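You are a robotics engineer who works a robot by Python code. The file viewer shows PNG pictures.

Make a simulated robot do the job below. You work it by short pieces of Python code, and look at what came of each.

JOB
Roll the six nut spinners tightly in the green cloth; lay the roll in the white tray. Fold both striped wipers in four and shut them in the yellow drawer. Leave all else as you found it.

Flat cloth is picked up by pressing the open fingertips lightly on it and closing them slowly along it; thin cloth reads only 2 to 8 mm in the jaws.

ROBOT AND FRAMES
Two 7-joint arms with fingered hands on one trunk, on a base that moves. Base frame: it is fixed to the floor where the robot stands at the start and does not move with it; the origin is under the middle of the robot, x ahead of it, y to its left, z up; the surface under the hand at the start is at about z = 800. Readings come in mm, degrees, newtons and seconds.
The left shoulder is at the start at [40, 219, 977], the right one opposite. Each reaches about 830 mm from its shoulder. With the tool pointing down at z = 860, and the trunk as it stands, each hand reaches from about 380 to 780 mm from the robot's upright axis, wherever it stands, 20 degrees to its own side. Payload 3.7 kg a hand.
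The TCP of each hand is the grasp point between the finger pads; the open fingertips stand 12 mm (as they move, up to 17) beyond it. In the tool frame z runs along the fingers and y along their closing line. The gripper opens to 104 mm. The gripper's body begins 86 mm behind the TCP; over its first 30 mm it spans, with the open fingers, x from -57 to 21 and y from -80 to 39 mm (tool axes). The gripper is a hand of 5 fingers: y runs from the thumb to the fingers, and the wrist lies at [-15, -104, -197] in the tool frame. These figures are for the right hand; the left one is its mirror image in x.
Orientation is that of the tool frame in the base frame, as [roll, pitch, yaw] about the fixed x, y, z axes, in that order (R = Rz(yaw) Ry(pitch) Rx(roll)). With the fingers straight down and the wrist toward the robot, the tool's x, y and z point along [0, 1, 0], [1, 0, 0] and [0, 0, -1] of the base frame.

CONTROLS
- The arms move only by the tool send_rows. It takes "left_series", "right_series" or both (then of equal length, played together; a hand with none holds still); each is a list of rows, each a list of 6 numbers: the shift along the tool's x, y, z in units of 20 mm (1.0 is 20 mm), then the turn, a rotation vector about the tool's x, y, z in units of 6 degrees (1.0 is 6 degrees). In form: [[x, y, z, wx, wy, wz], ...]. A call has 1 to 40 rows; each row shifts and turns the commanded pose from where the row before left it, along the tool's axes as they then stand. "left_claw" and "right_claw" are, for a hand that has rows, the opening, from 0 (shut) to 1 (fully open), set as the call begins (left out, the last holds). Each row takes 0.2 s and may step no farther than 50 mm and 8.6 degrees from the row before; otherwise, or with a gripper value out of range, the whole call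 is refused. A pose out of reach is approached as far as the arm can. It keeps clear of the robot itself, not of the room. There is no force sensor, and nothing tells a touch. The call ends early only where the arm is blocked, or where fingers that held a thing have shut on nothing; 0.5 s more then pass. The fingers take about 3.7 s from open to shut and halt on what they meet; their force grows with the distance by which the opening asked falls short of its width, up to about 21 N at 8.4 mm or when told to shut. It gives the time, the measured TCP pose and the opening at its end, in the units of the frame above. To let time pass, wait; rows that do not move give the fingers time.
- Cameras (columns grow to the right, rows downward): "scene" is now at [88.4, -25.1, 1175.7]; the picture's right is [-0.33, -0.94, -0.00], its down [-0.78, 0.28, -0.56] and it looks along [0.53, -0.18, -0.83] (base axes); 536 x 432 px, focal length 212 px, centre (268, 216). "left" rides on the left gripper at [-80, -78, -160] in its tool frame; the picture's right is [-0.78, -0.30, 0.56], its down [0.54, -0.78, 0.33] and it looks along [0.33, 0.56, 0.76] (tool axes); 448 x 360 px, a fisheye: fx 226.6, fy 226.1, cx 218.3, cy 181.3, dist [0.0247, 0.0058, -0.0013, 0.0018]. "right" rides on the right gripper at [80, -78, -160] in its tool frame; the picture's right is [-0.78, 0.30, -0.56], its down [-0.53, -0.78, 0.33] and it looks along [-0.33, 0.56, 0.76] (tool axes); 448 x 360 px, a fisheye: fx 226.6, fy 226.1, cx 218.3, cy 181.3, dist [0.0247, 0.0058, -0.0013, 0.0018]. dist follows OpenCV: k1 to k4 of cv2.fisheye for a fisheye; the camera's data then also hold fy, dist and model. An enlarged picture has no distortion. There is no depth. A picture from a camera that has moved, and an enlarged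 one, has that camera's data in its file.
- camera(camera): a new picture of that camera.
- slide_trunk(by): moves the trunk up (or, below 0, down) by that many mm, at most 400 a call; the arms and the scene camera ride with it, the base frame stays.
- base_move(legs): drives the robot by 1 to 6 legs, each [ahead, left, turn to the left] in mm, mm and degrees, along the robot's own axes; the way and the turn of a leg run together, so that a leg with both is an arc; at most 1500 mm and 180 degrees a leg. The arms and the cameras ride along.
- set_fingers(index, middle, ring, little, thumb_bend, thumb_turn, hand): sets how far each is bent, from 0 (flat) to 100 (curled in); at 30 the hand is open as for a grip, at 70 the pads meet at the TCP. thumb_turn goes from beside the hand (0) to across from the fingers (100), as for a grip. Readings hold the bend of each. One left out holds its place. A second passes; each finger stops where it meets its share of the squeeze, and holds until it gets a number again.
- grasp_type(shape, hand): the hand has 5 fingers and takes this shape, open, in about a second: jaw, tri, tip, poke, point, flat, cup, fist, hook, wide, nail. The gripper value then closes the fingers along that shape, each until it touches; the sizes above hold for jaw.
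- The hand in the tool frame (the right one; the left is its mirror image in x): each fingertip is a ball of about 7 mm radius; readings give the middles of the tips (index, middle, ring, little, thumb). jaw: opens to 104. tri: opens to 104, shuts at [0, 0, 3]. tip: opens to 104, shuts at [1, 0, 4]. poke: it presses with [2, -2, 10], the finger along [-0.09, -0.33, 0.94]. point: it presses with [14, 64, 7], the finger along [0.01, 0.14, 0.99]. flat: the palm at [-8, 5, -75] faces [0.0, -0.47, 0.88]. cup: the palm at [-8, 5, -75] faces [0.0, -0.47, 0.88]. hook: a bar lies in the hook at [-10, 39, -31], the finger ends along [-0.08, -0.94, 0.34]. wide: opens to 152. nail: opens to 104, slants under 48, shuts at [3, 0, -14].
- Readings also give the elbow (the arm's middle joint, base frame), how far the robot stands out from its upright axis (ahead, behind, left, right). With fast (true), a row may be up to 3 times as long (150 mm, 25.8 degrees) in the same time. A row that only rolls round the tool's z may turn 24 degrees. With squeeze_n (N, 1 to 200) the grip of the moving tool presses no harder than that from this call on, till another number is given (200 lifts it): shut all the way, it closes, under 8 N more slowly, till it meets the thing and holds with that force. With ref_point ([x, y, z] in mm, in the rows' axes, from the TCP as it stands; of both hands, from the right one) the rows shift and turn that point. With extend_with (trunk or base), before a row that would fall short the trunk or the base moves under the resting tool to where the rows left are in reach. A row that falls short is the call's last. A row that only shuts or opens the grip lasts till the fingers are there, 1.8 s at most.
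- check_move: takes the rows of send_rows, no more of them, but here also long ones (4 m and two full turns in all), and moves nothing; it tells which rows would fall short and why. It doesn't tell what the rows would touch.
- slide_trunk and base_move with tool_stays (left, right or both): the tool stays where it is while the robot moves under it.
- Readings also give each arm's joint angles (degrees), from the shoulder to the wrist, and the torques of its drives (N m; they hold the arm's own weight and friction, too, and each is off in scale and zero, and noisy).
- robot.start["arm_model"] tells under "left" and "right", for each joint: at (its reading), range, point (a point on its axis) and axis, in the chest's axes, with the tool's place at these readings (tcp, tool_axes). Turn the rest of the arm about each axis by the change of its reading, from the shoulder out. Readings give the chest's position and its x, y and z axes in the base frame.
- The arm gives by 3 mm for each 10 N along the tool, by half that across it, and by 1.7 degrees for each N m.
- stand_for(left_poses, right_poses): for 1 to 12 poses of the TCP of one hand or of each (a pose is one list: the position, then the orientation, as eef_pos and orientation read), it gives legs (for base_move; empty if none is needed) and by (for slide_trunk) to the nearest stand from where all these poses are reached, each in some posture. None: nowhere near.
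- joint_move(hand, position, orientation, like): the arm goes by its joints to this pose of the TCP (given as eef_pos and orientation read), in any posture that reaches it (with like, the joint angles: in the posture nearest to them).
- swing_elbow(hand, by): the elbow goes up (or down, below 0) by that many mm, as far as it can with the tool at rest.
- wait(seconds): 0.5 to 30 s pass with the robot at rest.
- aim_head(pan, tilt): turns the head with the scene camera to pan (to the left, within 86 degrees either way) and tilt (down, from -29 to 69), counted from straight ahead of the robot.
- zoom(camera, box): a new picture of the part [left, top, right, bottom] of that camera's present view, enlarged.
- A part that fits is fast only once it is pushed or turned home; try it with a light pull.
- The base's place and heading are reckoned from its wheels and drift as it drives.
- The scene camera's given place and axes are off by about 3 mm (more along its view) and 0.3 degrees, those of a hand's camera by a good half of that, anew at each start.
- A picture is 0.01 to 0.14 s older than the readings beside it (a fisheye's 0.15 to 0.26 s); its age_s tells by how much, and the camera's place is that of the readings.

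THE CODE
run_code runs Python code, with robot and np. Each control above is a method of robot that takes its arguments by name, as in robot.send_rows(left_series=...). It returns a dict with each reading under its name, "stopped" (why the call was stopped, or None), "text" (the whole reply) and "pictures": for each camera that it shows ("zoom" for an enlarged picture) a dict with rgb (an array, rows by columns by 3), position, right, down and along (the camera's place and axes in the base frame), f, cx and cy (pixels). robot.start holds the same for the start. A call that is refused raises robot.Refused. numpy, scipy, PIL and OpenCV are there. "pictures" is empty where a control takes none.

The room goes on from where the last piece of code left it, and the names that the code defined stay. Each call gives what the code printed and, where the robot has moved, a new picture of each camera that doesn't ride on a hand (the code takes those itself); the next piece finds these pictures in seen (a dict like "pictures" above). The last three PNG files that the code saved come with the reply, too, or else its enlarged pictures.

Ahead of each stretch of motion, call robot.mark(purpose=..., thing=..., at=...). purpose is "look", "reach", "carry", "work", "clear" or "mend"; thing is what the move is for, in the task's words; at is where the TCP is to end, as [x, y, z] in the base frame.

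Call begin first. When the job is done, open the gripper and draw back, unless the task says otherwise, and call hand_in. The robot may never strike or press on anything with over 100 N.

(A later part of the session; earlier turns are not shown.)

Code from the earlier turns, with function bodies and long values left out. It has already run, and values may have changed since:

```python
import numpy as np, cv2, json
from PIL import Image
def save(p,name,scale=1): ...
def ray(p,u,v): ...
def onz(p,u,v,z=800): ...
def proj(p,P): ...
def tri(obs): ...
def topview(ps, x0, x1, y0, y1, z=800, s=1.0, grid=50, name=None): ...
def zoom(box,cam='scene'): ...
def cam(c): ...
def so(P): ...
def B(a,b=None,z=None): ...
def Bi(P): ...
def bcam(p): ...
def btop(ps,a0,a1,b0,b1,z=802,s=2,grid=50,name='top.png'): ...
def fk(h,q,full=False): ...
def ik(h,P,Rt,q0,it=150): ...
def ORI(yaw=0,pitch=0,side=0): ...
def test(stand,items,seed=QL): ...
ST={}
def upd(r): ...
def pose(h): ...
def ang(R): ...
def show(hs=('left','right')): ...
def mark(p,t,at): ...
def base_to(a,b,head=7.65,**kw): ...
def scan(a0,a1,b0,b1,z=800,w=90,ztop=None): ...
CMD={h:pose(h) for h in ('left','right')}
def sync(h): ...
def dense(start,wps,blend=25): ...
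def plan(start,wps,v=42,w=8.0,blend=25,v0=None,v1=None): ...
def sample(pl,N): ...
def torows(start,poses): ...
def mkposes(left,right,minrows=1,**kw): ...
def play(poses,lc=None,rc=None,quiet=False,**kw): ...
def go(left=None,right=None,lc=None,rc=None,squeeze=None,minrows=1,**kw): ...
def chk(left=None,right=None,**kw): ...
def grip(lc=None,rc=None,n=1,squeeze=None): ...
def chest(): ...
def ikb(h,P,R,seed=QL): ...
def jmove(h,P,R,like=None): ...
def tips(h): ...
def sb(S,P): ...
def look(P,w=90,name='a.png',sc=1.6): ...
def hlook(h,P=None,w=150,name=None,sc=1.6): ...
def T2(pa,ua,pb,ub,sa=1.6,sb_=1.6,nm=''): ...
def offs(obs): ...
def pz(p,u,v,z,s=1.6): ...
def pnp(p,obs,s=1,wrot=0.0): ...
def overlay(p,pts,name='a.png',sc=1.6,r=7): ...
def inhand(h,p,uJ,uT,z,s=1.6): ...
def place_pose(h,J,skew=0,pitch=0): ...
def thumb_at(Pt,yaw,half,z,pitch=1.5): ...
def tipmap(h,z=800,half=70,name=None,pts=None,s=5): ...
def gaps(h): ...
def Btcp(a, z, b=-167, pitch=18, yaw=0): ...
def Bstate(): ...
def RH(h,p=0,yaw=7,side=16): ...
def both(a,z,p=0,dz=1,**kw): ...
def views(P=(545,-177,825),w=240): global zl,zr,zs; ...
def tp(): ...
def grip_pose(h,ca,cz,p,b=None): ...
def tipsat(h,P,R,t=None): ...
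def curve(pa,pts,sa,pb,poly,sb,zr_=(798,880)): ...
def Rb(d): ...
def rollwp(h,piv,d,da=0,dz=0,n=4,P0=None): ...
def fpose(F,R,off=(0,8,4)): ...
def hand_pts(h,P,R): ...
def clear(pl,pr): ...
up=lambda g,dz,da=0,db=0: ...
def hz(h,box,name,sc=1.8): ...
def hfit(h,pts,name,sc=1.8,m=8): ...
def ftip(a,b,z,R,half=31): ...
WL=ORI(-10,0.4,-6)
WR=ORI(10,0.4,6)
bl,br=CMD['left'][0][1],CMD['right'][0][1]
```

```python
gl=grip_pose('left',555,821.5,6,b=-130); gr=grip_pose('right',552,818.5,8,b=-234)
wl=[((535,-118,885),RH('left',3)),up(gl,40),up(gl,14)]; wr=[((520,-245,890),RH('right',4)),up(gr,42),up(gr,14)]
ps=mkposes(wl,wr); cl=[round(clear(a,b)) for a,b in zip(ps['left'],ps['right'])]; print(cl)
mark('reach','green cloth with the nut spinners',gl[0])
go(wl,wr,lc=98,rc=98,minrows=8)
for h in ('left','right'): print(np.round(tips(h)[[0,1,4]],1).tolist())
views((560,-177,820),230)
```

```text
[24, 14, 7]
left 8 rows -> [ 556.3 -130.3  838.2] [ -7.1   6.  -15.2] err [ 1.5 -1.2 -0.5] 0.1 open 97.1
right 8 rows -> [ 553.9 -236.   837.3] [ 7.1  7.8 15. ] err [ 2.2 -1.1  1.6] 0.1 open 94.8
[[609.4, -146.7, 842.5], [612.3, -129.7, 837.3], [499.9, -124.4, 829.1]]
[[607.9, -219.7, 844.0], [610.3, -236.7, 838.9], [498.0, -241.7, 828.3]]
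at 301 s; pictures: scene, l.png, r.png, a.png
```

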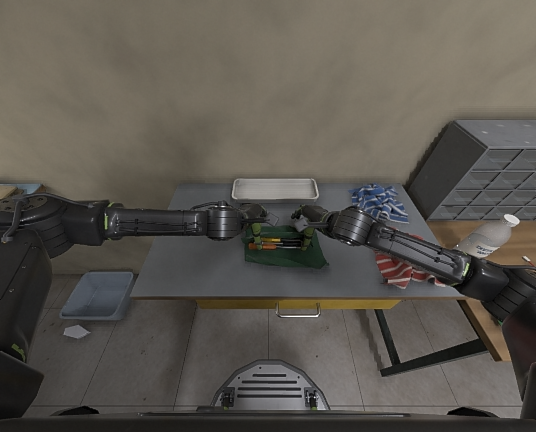

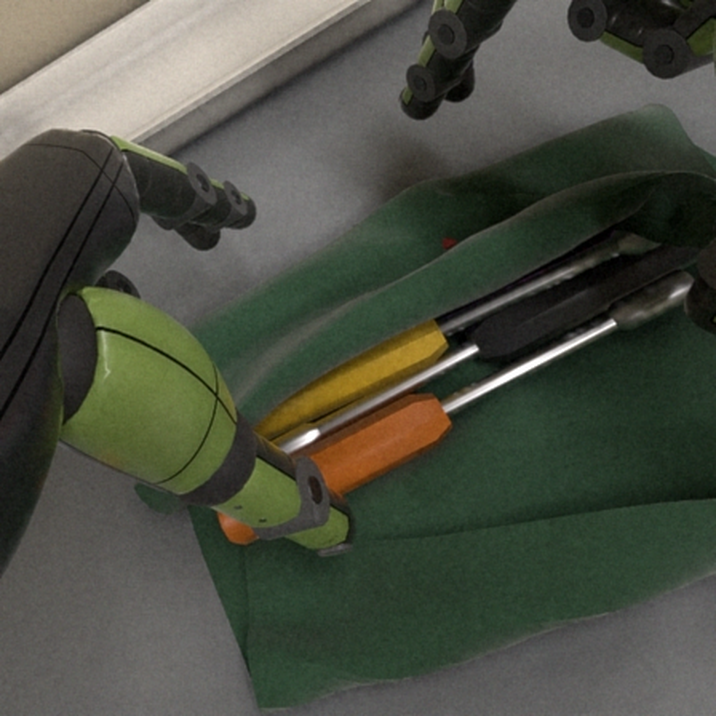

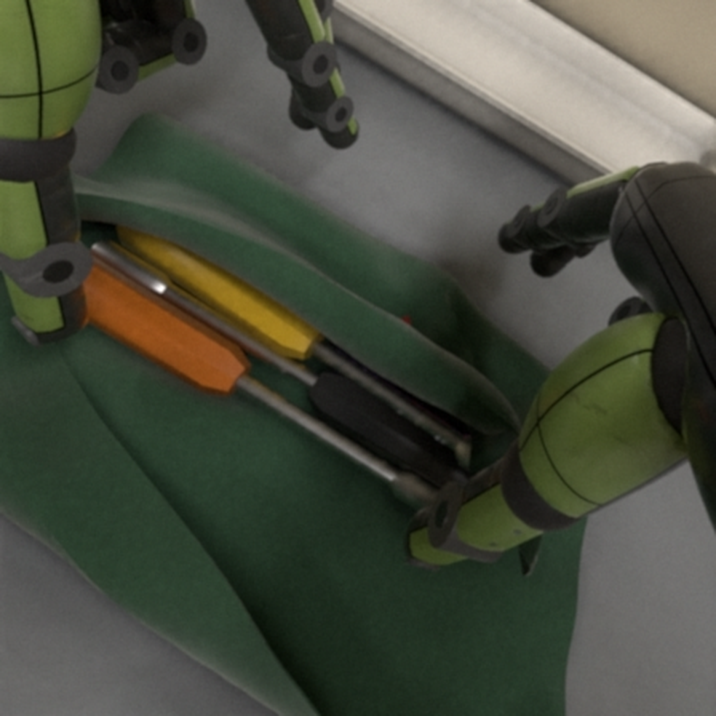

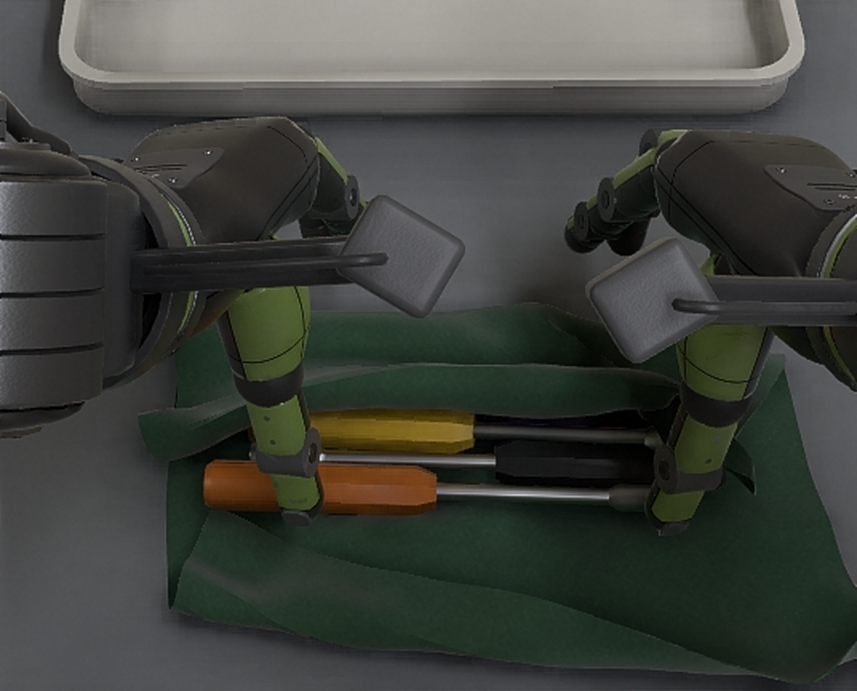

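```python
gl=grip_pose('left',554,821,4,b=-128); gr=grip_pose('right',551,816.5,6,b=-234)
go([gl],[gr],v=8)
gl=grip_pose('left',566,820.5,9,b=-128); gr=grip_pose('right',556,816.5,10,b=-232)
mark('work','green cloth with the nut spinners',gl[0])
go([gl],[gr],lc=52,rc=50,squeeze=8,minrows=9)
for h in ('left','right'): print(np.round(tips(h)[[0,1,4]],1).tolist())
views((565,-177,820),230)
```

```text
left 3 rows -> [ 555.  -127.8  823.7] [ -7.1   3.8 -15.4] err [ 1.1 -0.7 -0.5] 0.2 open 97.1
right 3 rows -> [ 553.1 -235.4  821.8] [ 7.1  5.8 15.3] err [ 2.3 -0.5  2.1] 0.2 open 94.8
left 9 rows -> [ 567.  -127.7  826.3] [ -7.4   8.7 -14.8] err [ 1.4 -0.6  2.6] 0.4 open 53.0
right 9 rows -> [ 558.1 -233.3  823.4] [ 7.   9.9 14.9] err [ 2.6 -0.4  3.8] 0.2 open 51.9
[[596.4, -140.9, 829.7], [605.3, -127.2, 826.3], [534.2, -124.3, 818.0]]
[[587.5, -219.8, 827.2], [592.3, -236.9, 823.9], [524.5, -237.9, 815.5]]
at 305 s; pictures: scene, l.png, r.png, a.png
```

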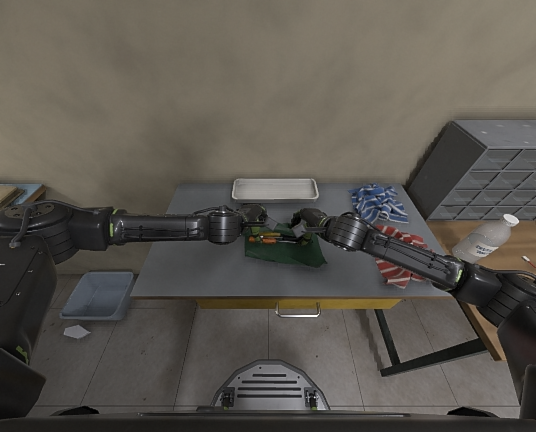

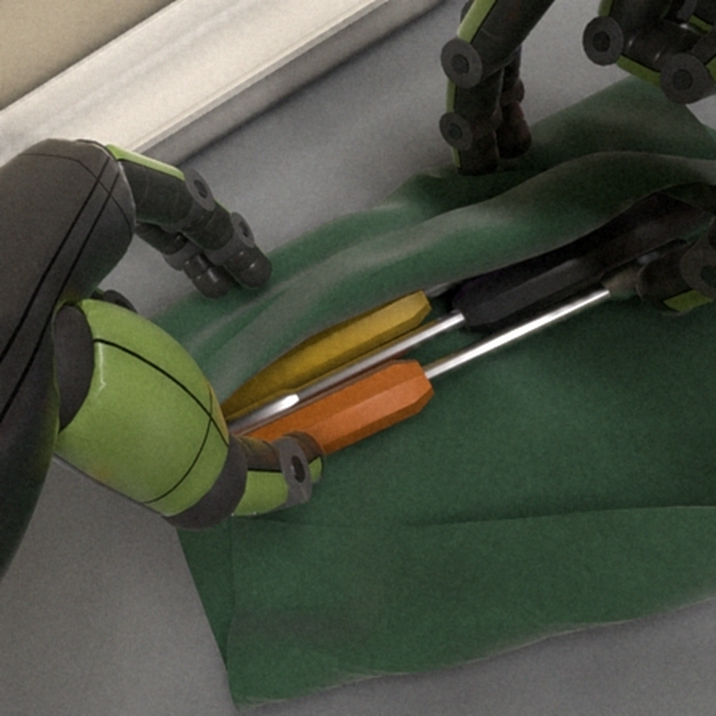

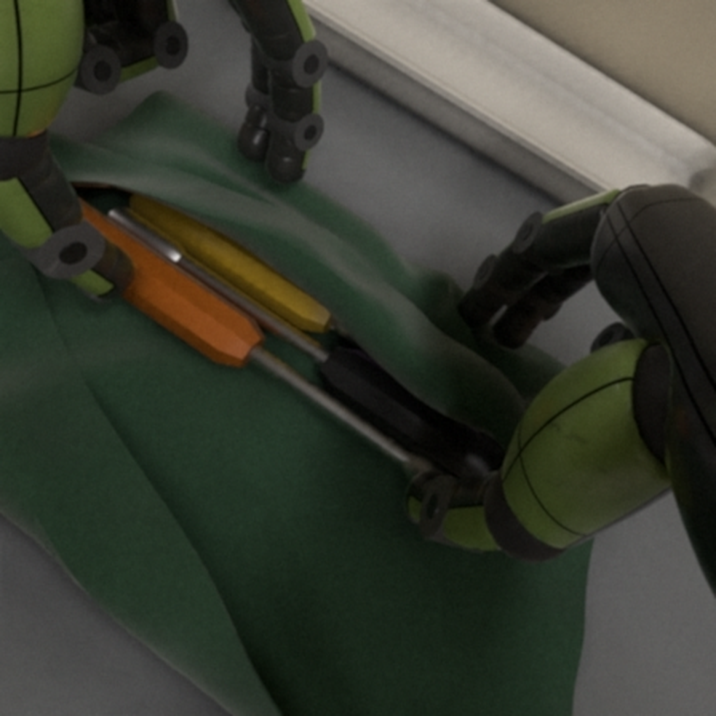

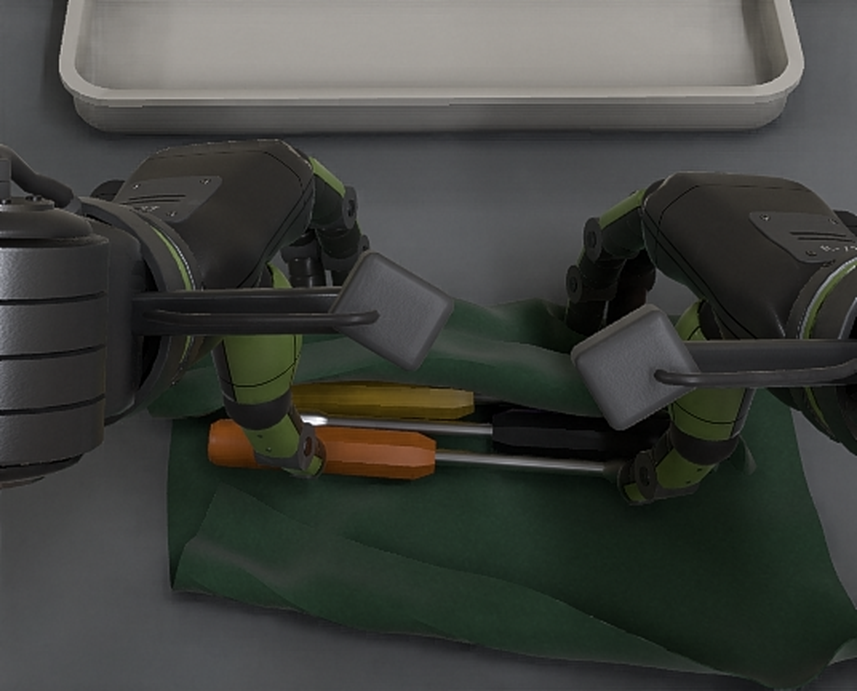

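```python
Pl,Rl=CMD['left']; Pr,Rr=CMD['right']
mark('carry','green cloth with the nut spinners',Pl+[92,0,2])
go([(Pl+[6,0,2.5],Rl),(Pl+[46,0,2.5],Rl)],[(Pr+[6,0,1.3],Rr),(Pr+[50,0,1.3],Rr)],v=9)
for h in ('left','right'): print(np.round(tips(h)[[0,1,4]],1).tolist())
views((595,-177,820),230)
```

```text
left 6 rows -> [ 613.6 -128.1  828.3] [ -7.3   8.7 -14.8] err [ 2.  -1.   2.1] 0.3 open 49.5
right 6 rows -> [ 608.  -233.9  824.6] [ 7.1  9.7 14.9] err [ 2.4 -1.   3.7] 0.3 open 47.6
[[644.7, -142.2, 831.9], [647.6, -124.8, 827.2], [582.4, -124.7, 820.1]]
[[637.4, -220.5, 828.3], [640.0, -236.2, 824.7], [577.0, -237.0, 816.3]]
at 308 s; pictures: scene, l.png, r.png, a.png
```

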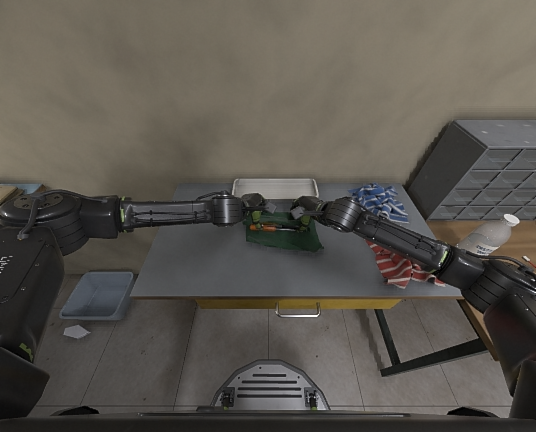

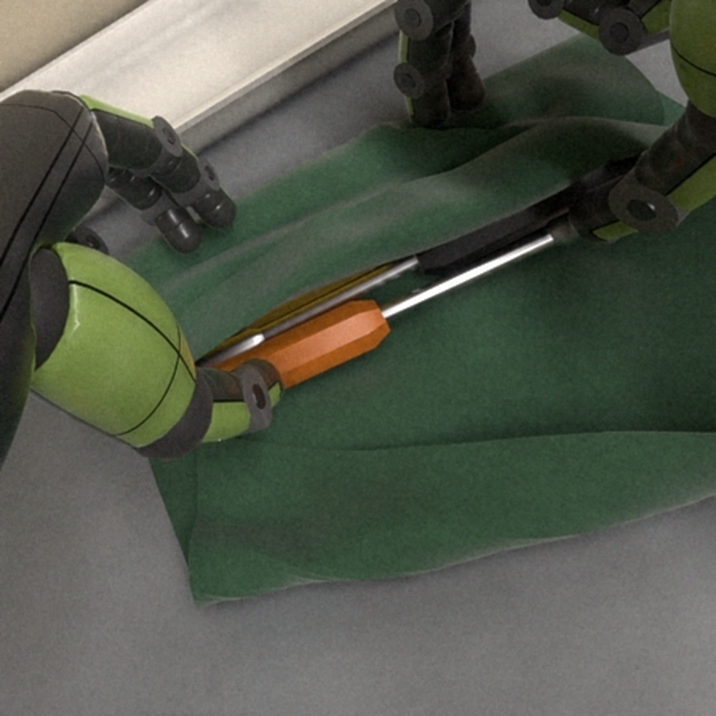

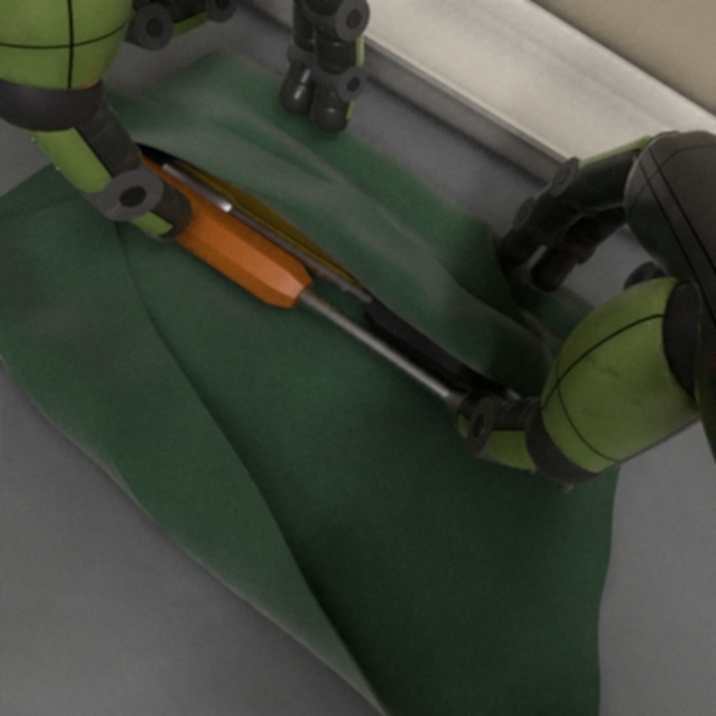

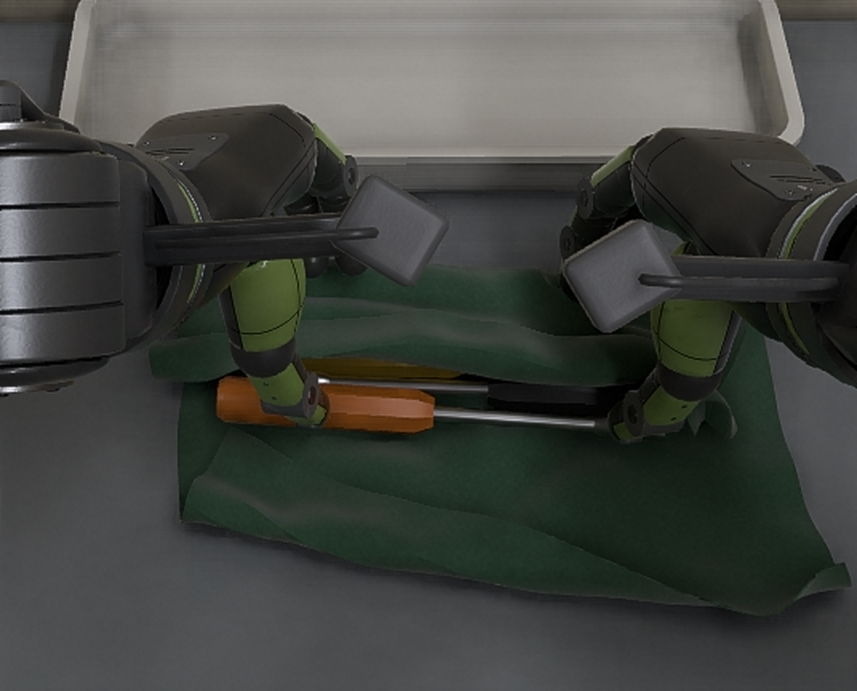

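```python
Pl,Rl=CMD['left']; Pr,Rr=CMD['right']
go([(Pl+[48,0,0.5],Rl)],[(Pr+[54,0,0.5],Rr)],v=9)
for h in ('left','right'): print(np.round(tips(h)[[0,1,4]],1).tolist())
Pl,Rl=CMD['left']; Pr,Rr=CMD['right']
mark('clear','green cloth with the nut spinners',Pl+[-12,0,35])
go([(Pl+[-9,0,1],Rl),(Pl+[-10,0,4],Rl)],[(Pr+[-9,0,1],Rr),(Pr+[-10,0,4],Rr)],lc=70,rc=70,minrows=5)
go([(Pl+[-12,0,36],Rl)],[(Pr+[-12,0,38],Rr)],v=16)
for h in ('left','right'): print(np.round(tips(h)[[0,1,4]],1).tolist())
views((635,-177,820),230)
```

```text
left 7 rows -> [ 661.2 -127.3  827.6] [ -7.3   8.7 -14.7] err [ 1.6 -0.2  0.9] 0.3 open 52.3
right 7 rows -> [ 662.4 -233.8  823.9] [ 7.   9.6 14.9] err [ 2.8 -0.9  2.5] 0.4 open 49.5
[[692.4, -141.3, 831.2], [695.8, -124.7, 826.5], [628.5, -123.7, 819.4]]
[[691.8, -220.3, 827.5], [695.2, -237.4, 822.9], [630.6, -236.7, 815.9]]
left 5 rows -> [ 651.8 -127.3  830.7] [ -7.2   8.8 -14.7] err [ 2.1 -0.2  0. ] 0.3 open 69.8
right 5 rows -> [ 653.1 -233.4  827.1] [ 7.1  9.8 14.8] err [ 3.6 -0.5  1.7] 0.2 open 69.4
left 3 rows -> [ 649.2 -127.5  862.6] [ -7.2   8.8 -14.7] err [ 1.6 -0.4 -0.1] 0.3 open 69.8
right 3 rows -> [ 650.5 -233.8  861.3] [ 7.1  9.8 14.8] err [ 2.9 -0.9  1.9] 0.2 open 69.4
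[[689.5, -142.9, 867.0], [692.6, -125.5, 863.1], [608.3, -122.7, 853.4]]
[[690.5, -219.2, 867.1], [693.3, -235.8, 862.4], [609.3, -237.7, 851.6]]
at 313 s; pictures: scene, l.png, r.png, a.png
```

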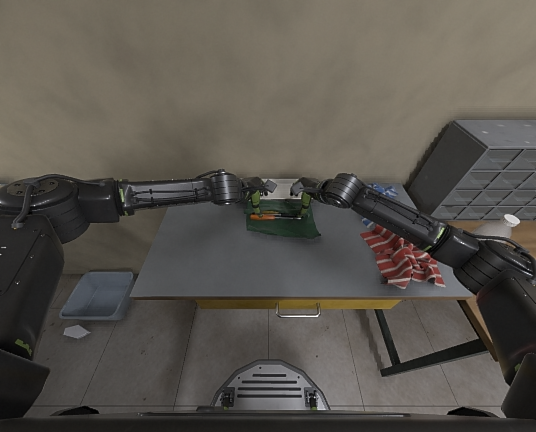

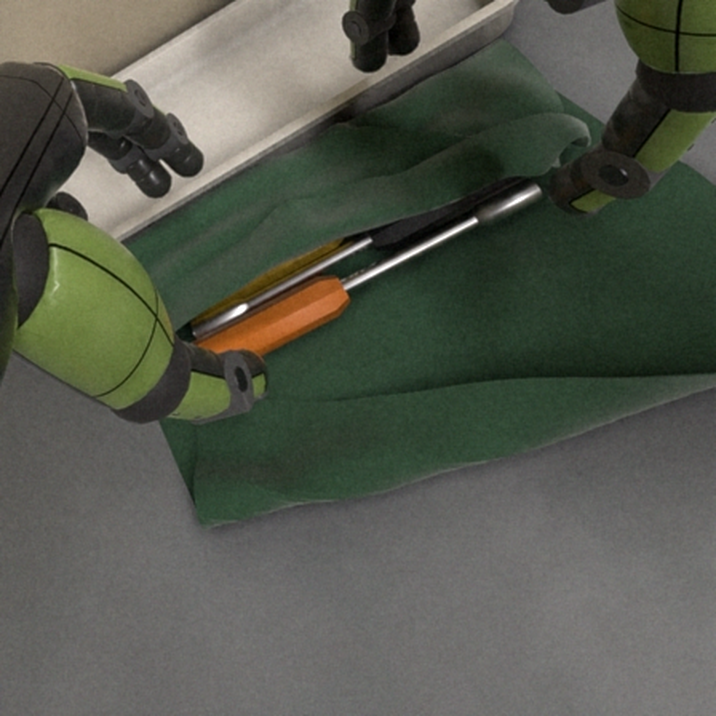

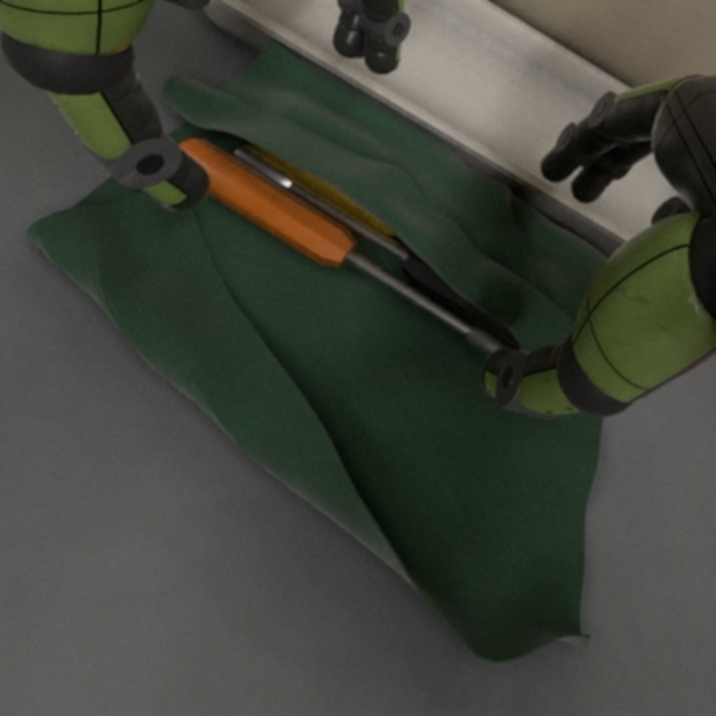

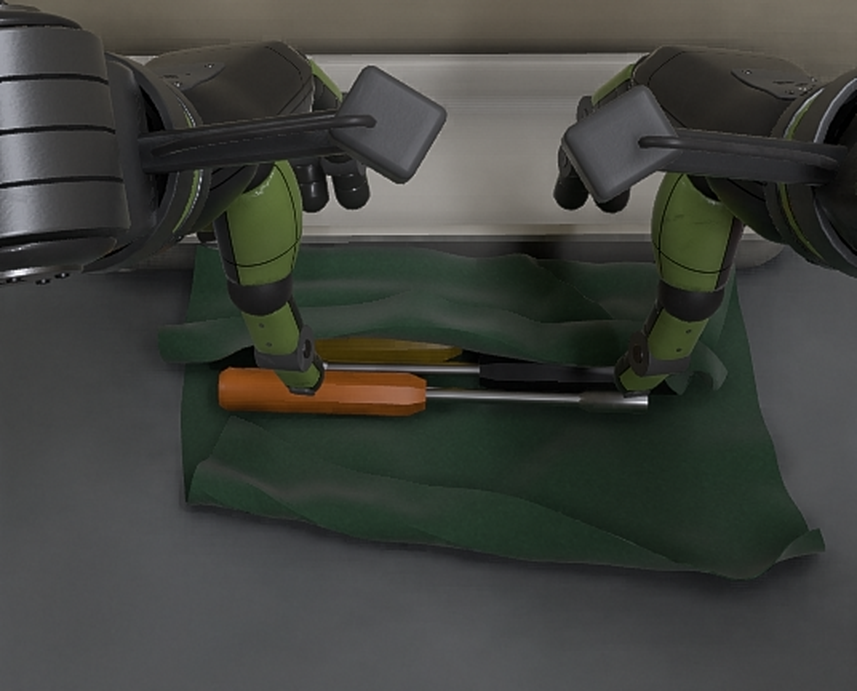

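```python
zl=hlook('left',P=(655,-235,830),w=110,sc=1.8); zr=hlook('right',P=(655,-110,830),w=110,sc=1.8); zs=look((620,-185,815),85,sc=2)
```

```text
at 313 s; pictures: l.png, r.png, a.png
```

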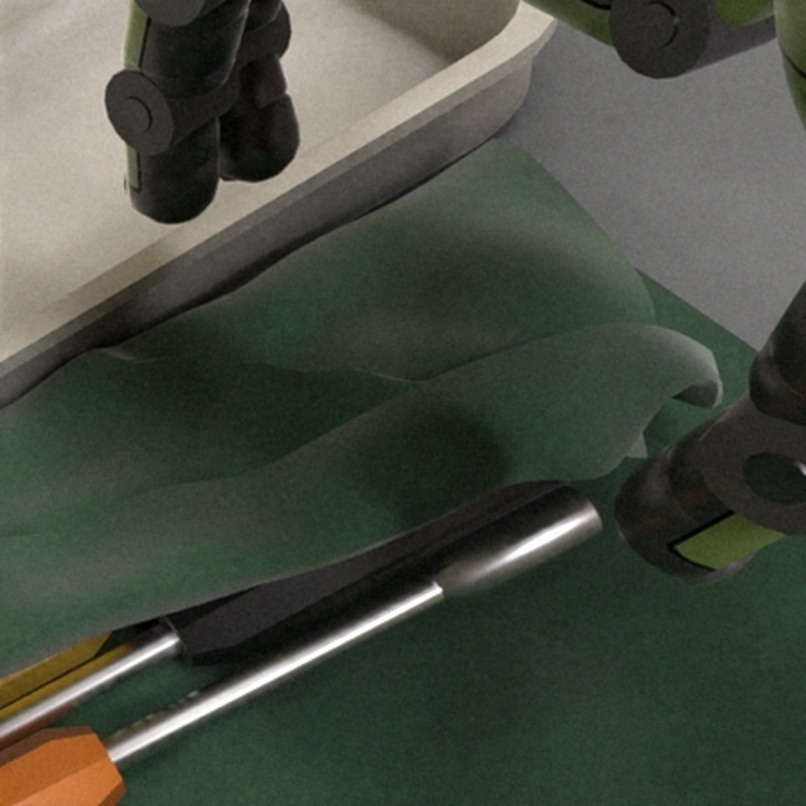

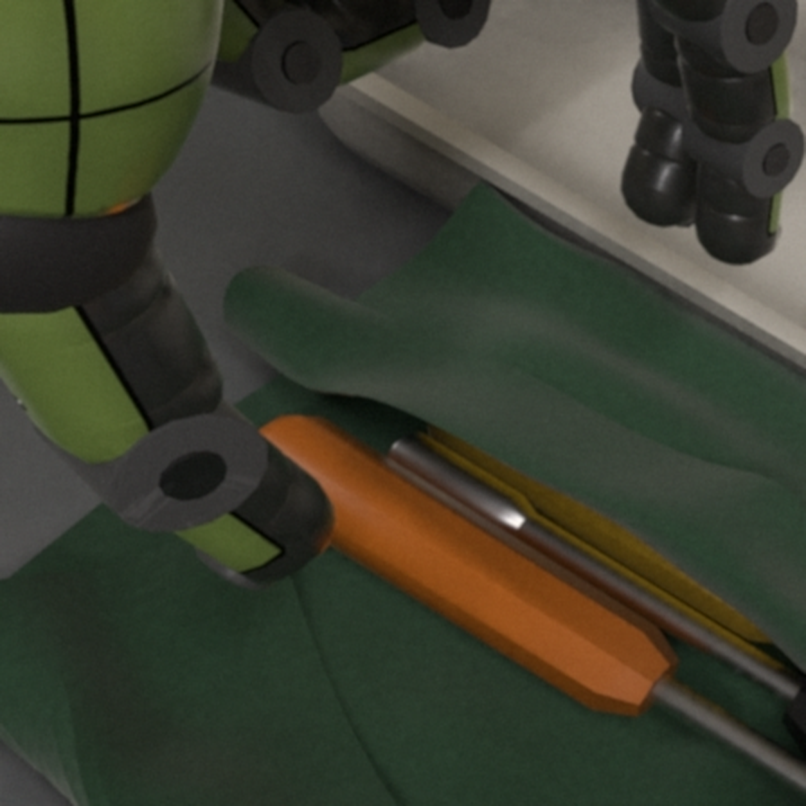

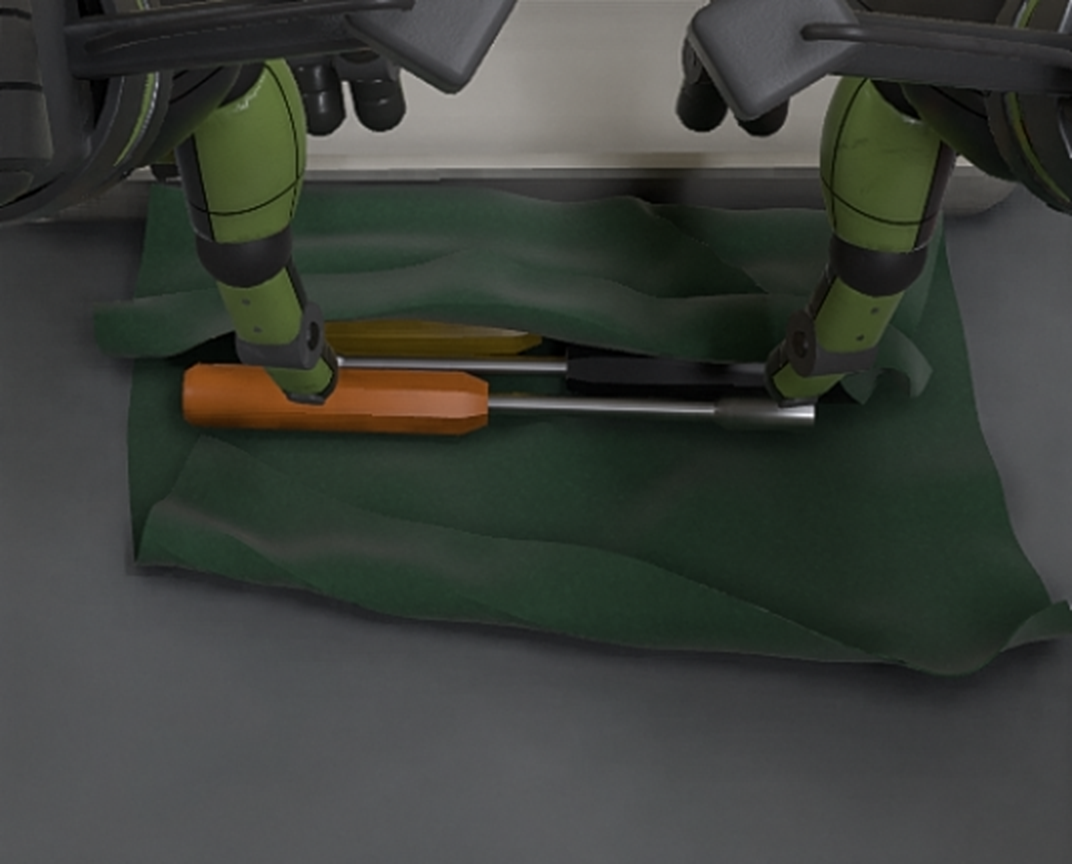

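```python
Ra=RH('left',-6); Rb_=RH('right',-6)
def mtip(h,a,b,z,R): 
    t=np.array(ST[h+'_fingertips'])[1]; return np.array([a,b,z],float)-R@t,R
pts=[(690,846),(682,837),(655,837),(636,835),(618,833),(606,850)]
wl=[mtip('left',a,-122,z+0.5,Ra) for a,z in pts]; wr=[mtip('right',a-1.5,-233,z-1.5,Rb_) for a,z in pts]
ps=mkposes(wl,wr); print([round(clear(a,b)) for a,b in zip(ps['left'],ps['right'])])
mark('work','green cloth',wl[-1][0])
go(wl,wr,v=10,blend=6)
views((635,-177,820),230)
```

```text
[6, 7, 7, 7, 7]
left 12 rows -> [ 565.9 -124.1  860.7] [ -6.9  -5.9 -16.8] err [ 2.  -0.2 -0.5] 0.1 open 70.2
right 12 rows -> [ 565.5 -231.3  861.2] [ 7.  -5.8 16.7] err [ 2.5 -0.4  2.1] 0.1 open 69.4
at 316 s; pictures: scene, l.png, r.png, a.png
```

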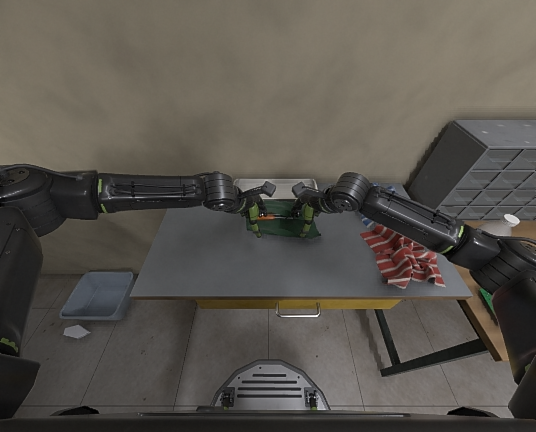

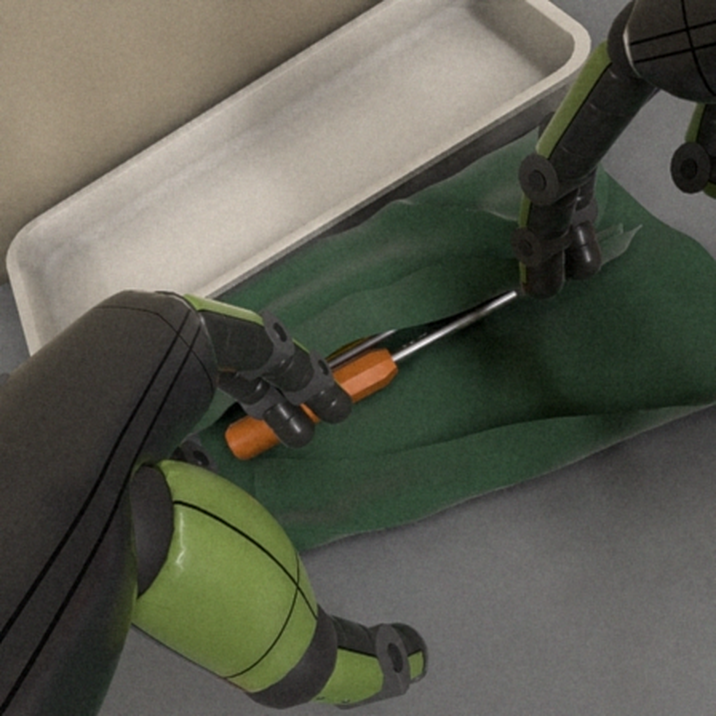

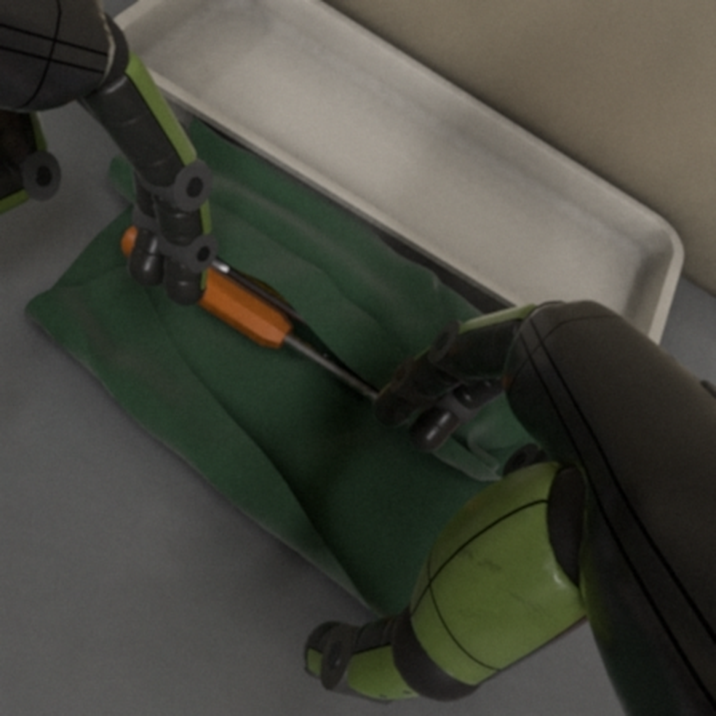

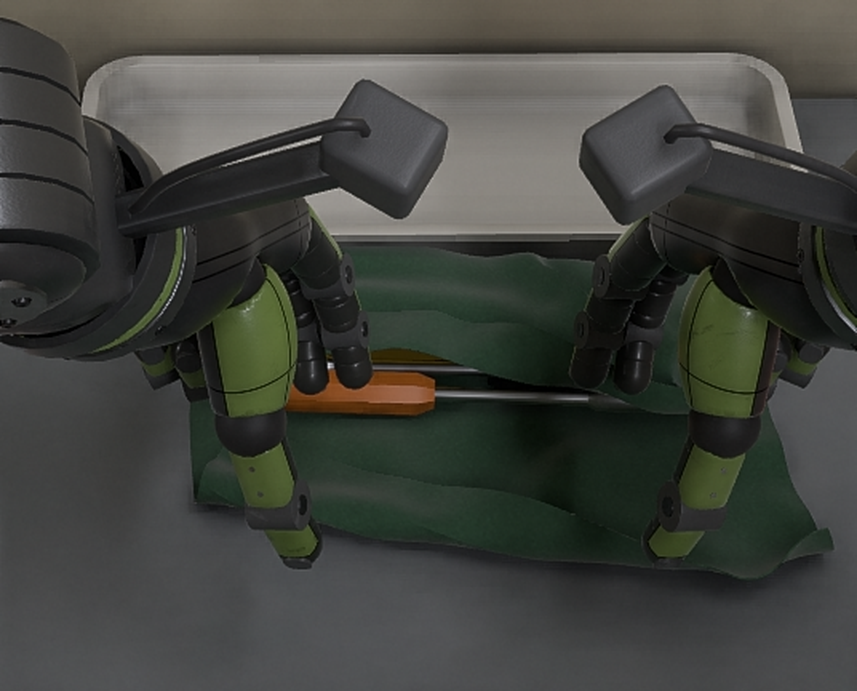

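```python
RL=ORI(-16,-4,0); RR=ORI(14,0.3,0)
wl=[((572,-97,832),RL)]; wr=[((548,-270,862),ORI(12,-2,6)),((538,-286,835),RR)]
ps=mkposes(wl,wr); print([round(clear(a,b)) for a,b in zip(ps['left'],ps['right'])])
mark('reach','green cloth',(572,-97,832))
go(wl,wr,lc=44,rc=44,minrows=5)
for h in ('left','right'): print(np.round(tips(h)[[0,1,4]],1).tolist())
zs=look((590,-190,815),100,sc=1.6); tipmap('left',806,60); tipmap('right',804,60); save(zs,'a.png',1.6)
```

```text
[13, 21, 30]
left 5 rows -> [573.3 -96.9 832.2] [-15.9  -3.8   0.1] err [1.3 0.1 0.2] 0.2 open 43.3
right 5 rows -> [ 540.8 -287.2  836.7] [13.6  0.3  0.1] err [ 2.8 -1.2  1.7] 0.4 open 44.1
[[598.3, -113.3, 826.4], [603.2, -97.0, 826.2], [544.2, -87.7, 831.5]]
[[567.4, -271.6, 832.2], [571.0, -289.1, 832.3], [512.3, -294.9, 832.8]]
at 317 s; pictures: scene, _t.png, r.png, a.png
```

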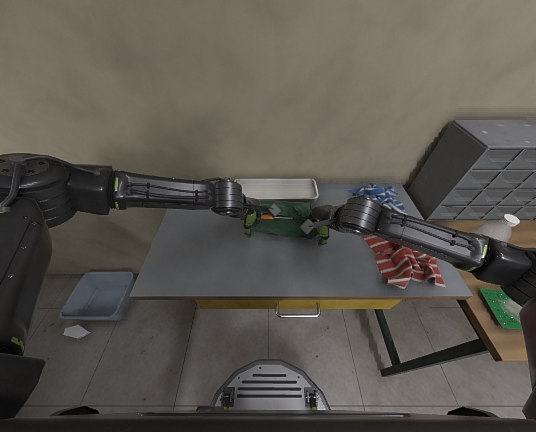

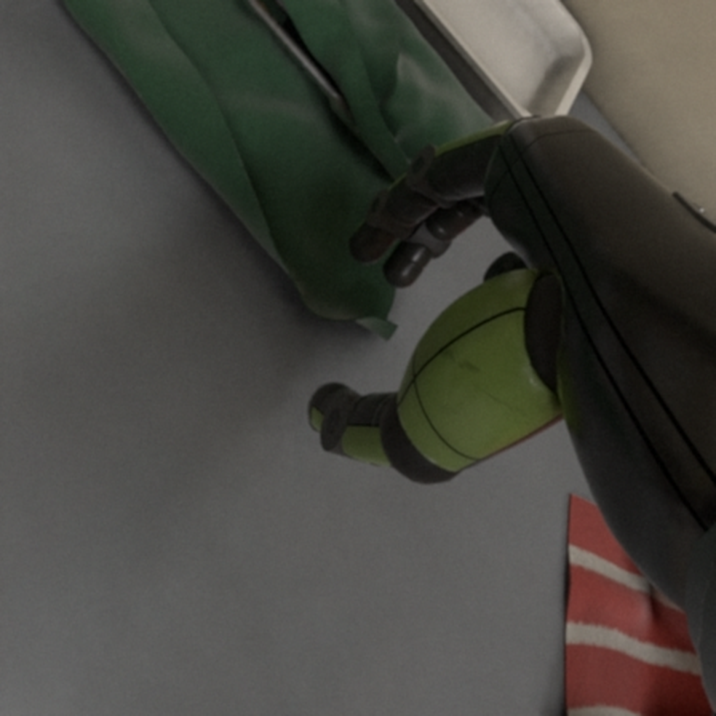

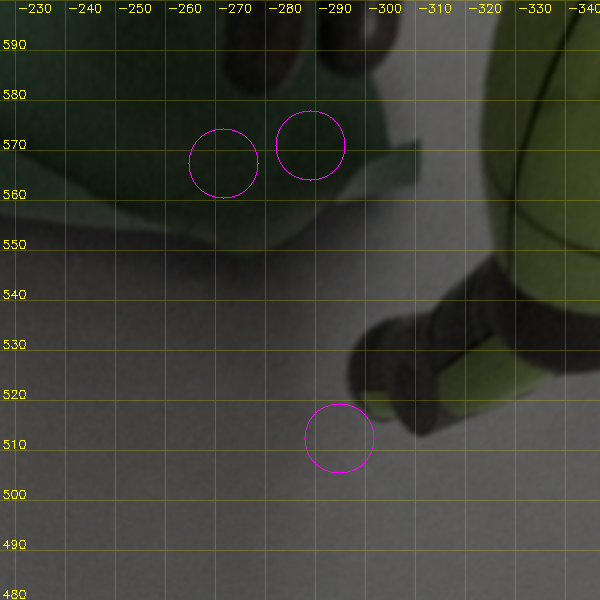

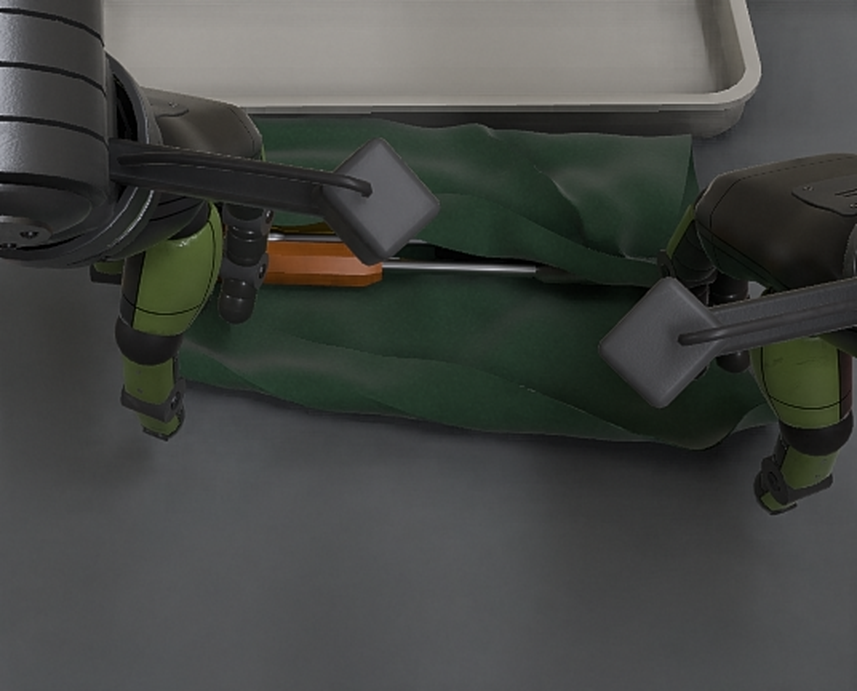

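```python
tipmap('left',806,60); 
im=Image.open('l.png'); im.save('l2.png')
zl=hlook('left',P=(590,-105,806),w=110,name='l3.png'); zr=hlook('right',P=(560,-285,806),w=80,name='r3.png')
```

```text
at 317 s; pictures: l2.png, l3.png, r3.png
```

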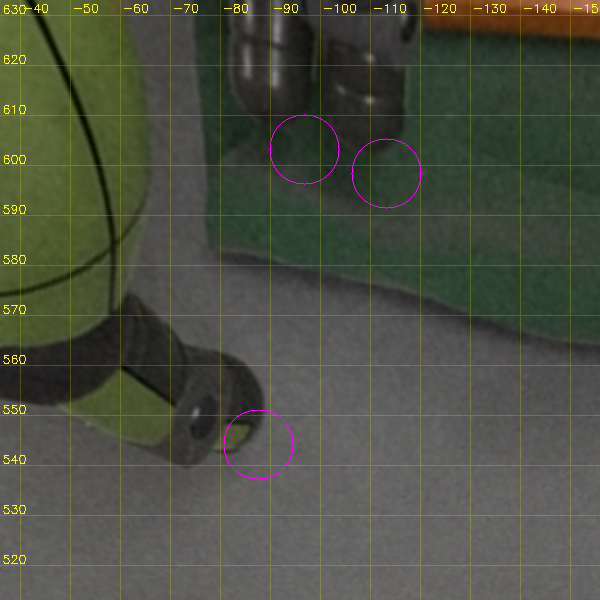

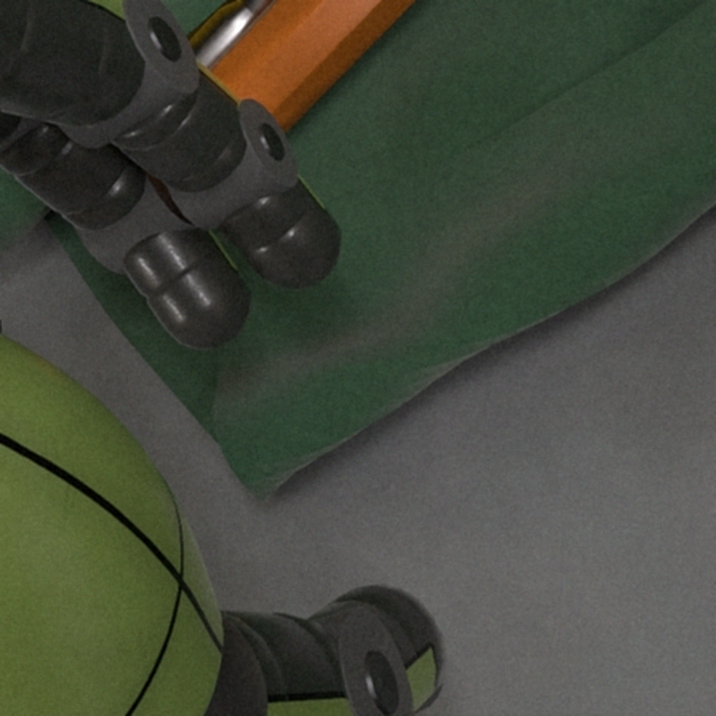

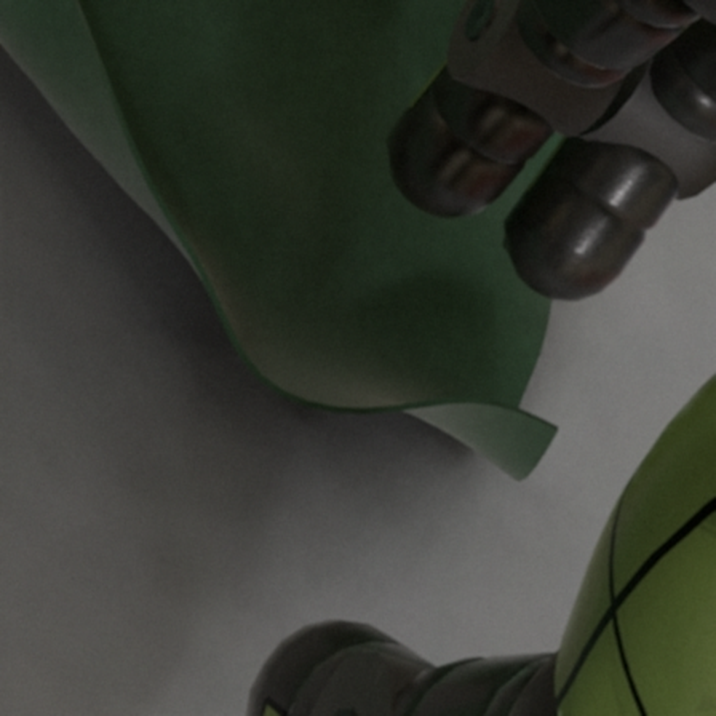

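```python
mark('work','green cloth',(512,-90,814))
dr=RR[:,1]*[1,1,0]; Pr=np.array([541,-281,808.5])
go([((579,-98,825),RL),((579,-98,816.5),RL)],[(Pr+[0,0,10],RR),(Pr,RR)],v=10,minrows=3)
print(np.round(tips('left')[[0,1,4]],1).tolist())
go([((530,-92,816),RL),((512,-89,814),RL)],[(Pr+20*dr,RR)],rc=0,squeeze=18,v=8,minrows=10)
go([((506,-88,834),RL)],[(Pr+20*dr+[0,0,7],RR)],v=12)
print(gaps('right'))
zr=hlook('right',w=100); zl=hlook('left',P=(545,-100,806),w=140); zs=look((590,-190,815),100)
```

```text
left 3 rows -> [580.5 -97.7 816.4] [-15.9  -3.8   0.1] err [ 1.5  0.3 -0.1] 0.2 open 43.3
right 3 rows -> [ 543.6 -281.3  811.3] [13.8  0.2 -0.3] err [ 2.6 -0.3  2.8] 0.4 open 44.1
[[605.5, -114.1, 810.6], [610.3, -97.8, 810.4], [551.3, -88.6, 815.7]]
left 10 rows -> [513.1 -89.  813.4] [-15.9  -3.8   0. ] err [ 1.1  0.  -0.6] 0.2 open 43.3
right 10 rows -> [ 563.1 -276.4  812.2] [13.7  0.2 -0.3] err [ 2.7 -0.3  3.7] 0.5 open 0.0
left 2 rows -> [507.1 -88.2 834.1] [-15.9  -3.8   0. ] err [ 1.1 -0.2  0.1] 0.2 open 43.3
right 2 rows -> [ 563.2 -276.3  817.3] [13.8  0.1 -0.3] err [ 2.8 -0.2  1.8] 0.4 open 0.0
(array([11.6, 13.4]), [[11.0, 0.8, 4.6], [-9.9, -0.8, 3.9], [2.2, -6.6, 3.0]])
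at 322 s; pictures: scene, r.png, l.png, a.png
```

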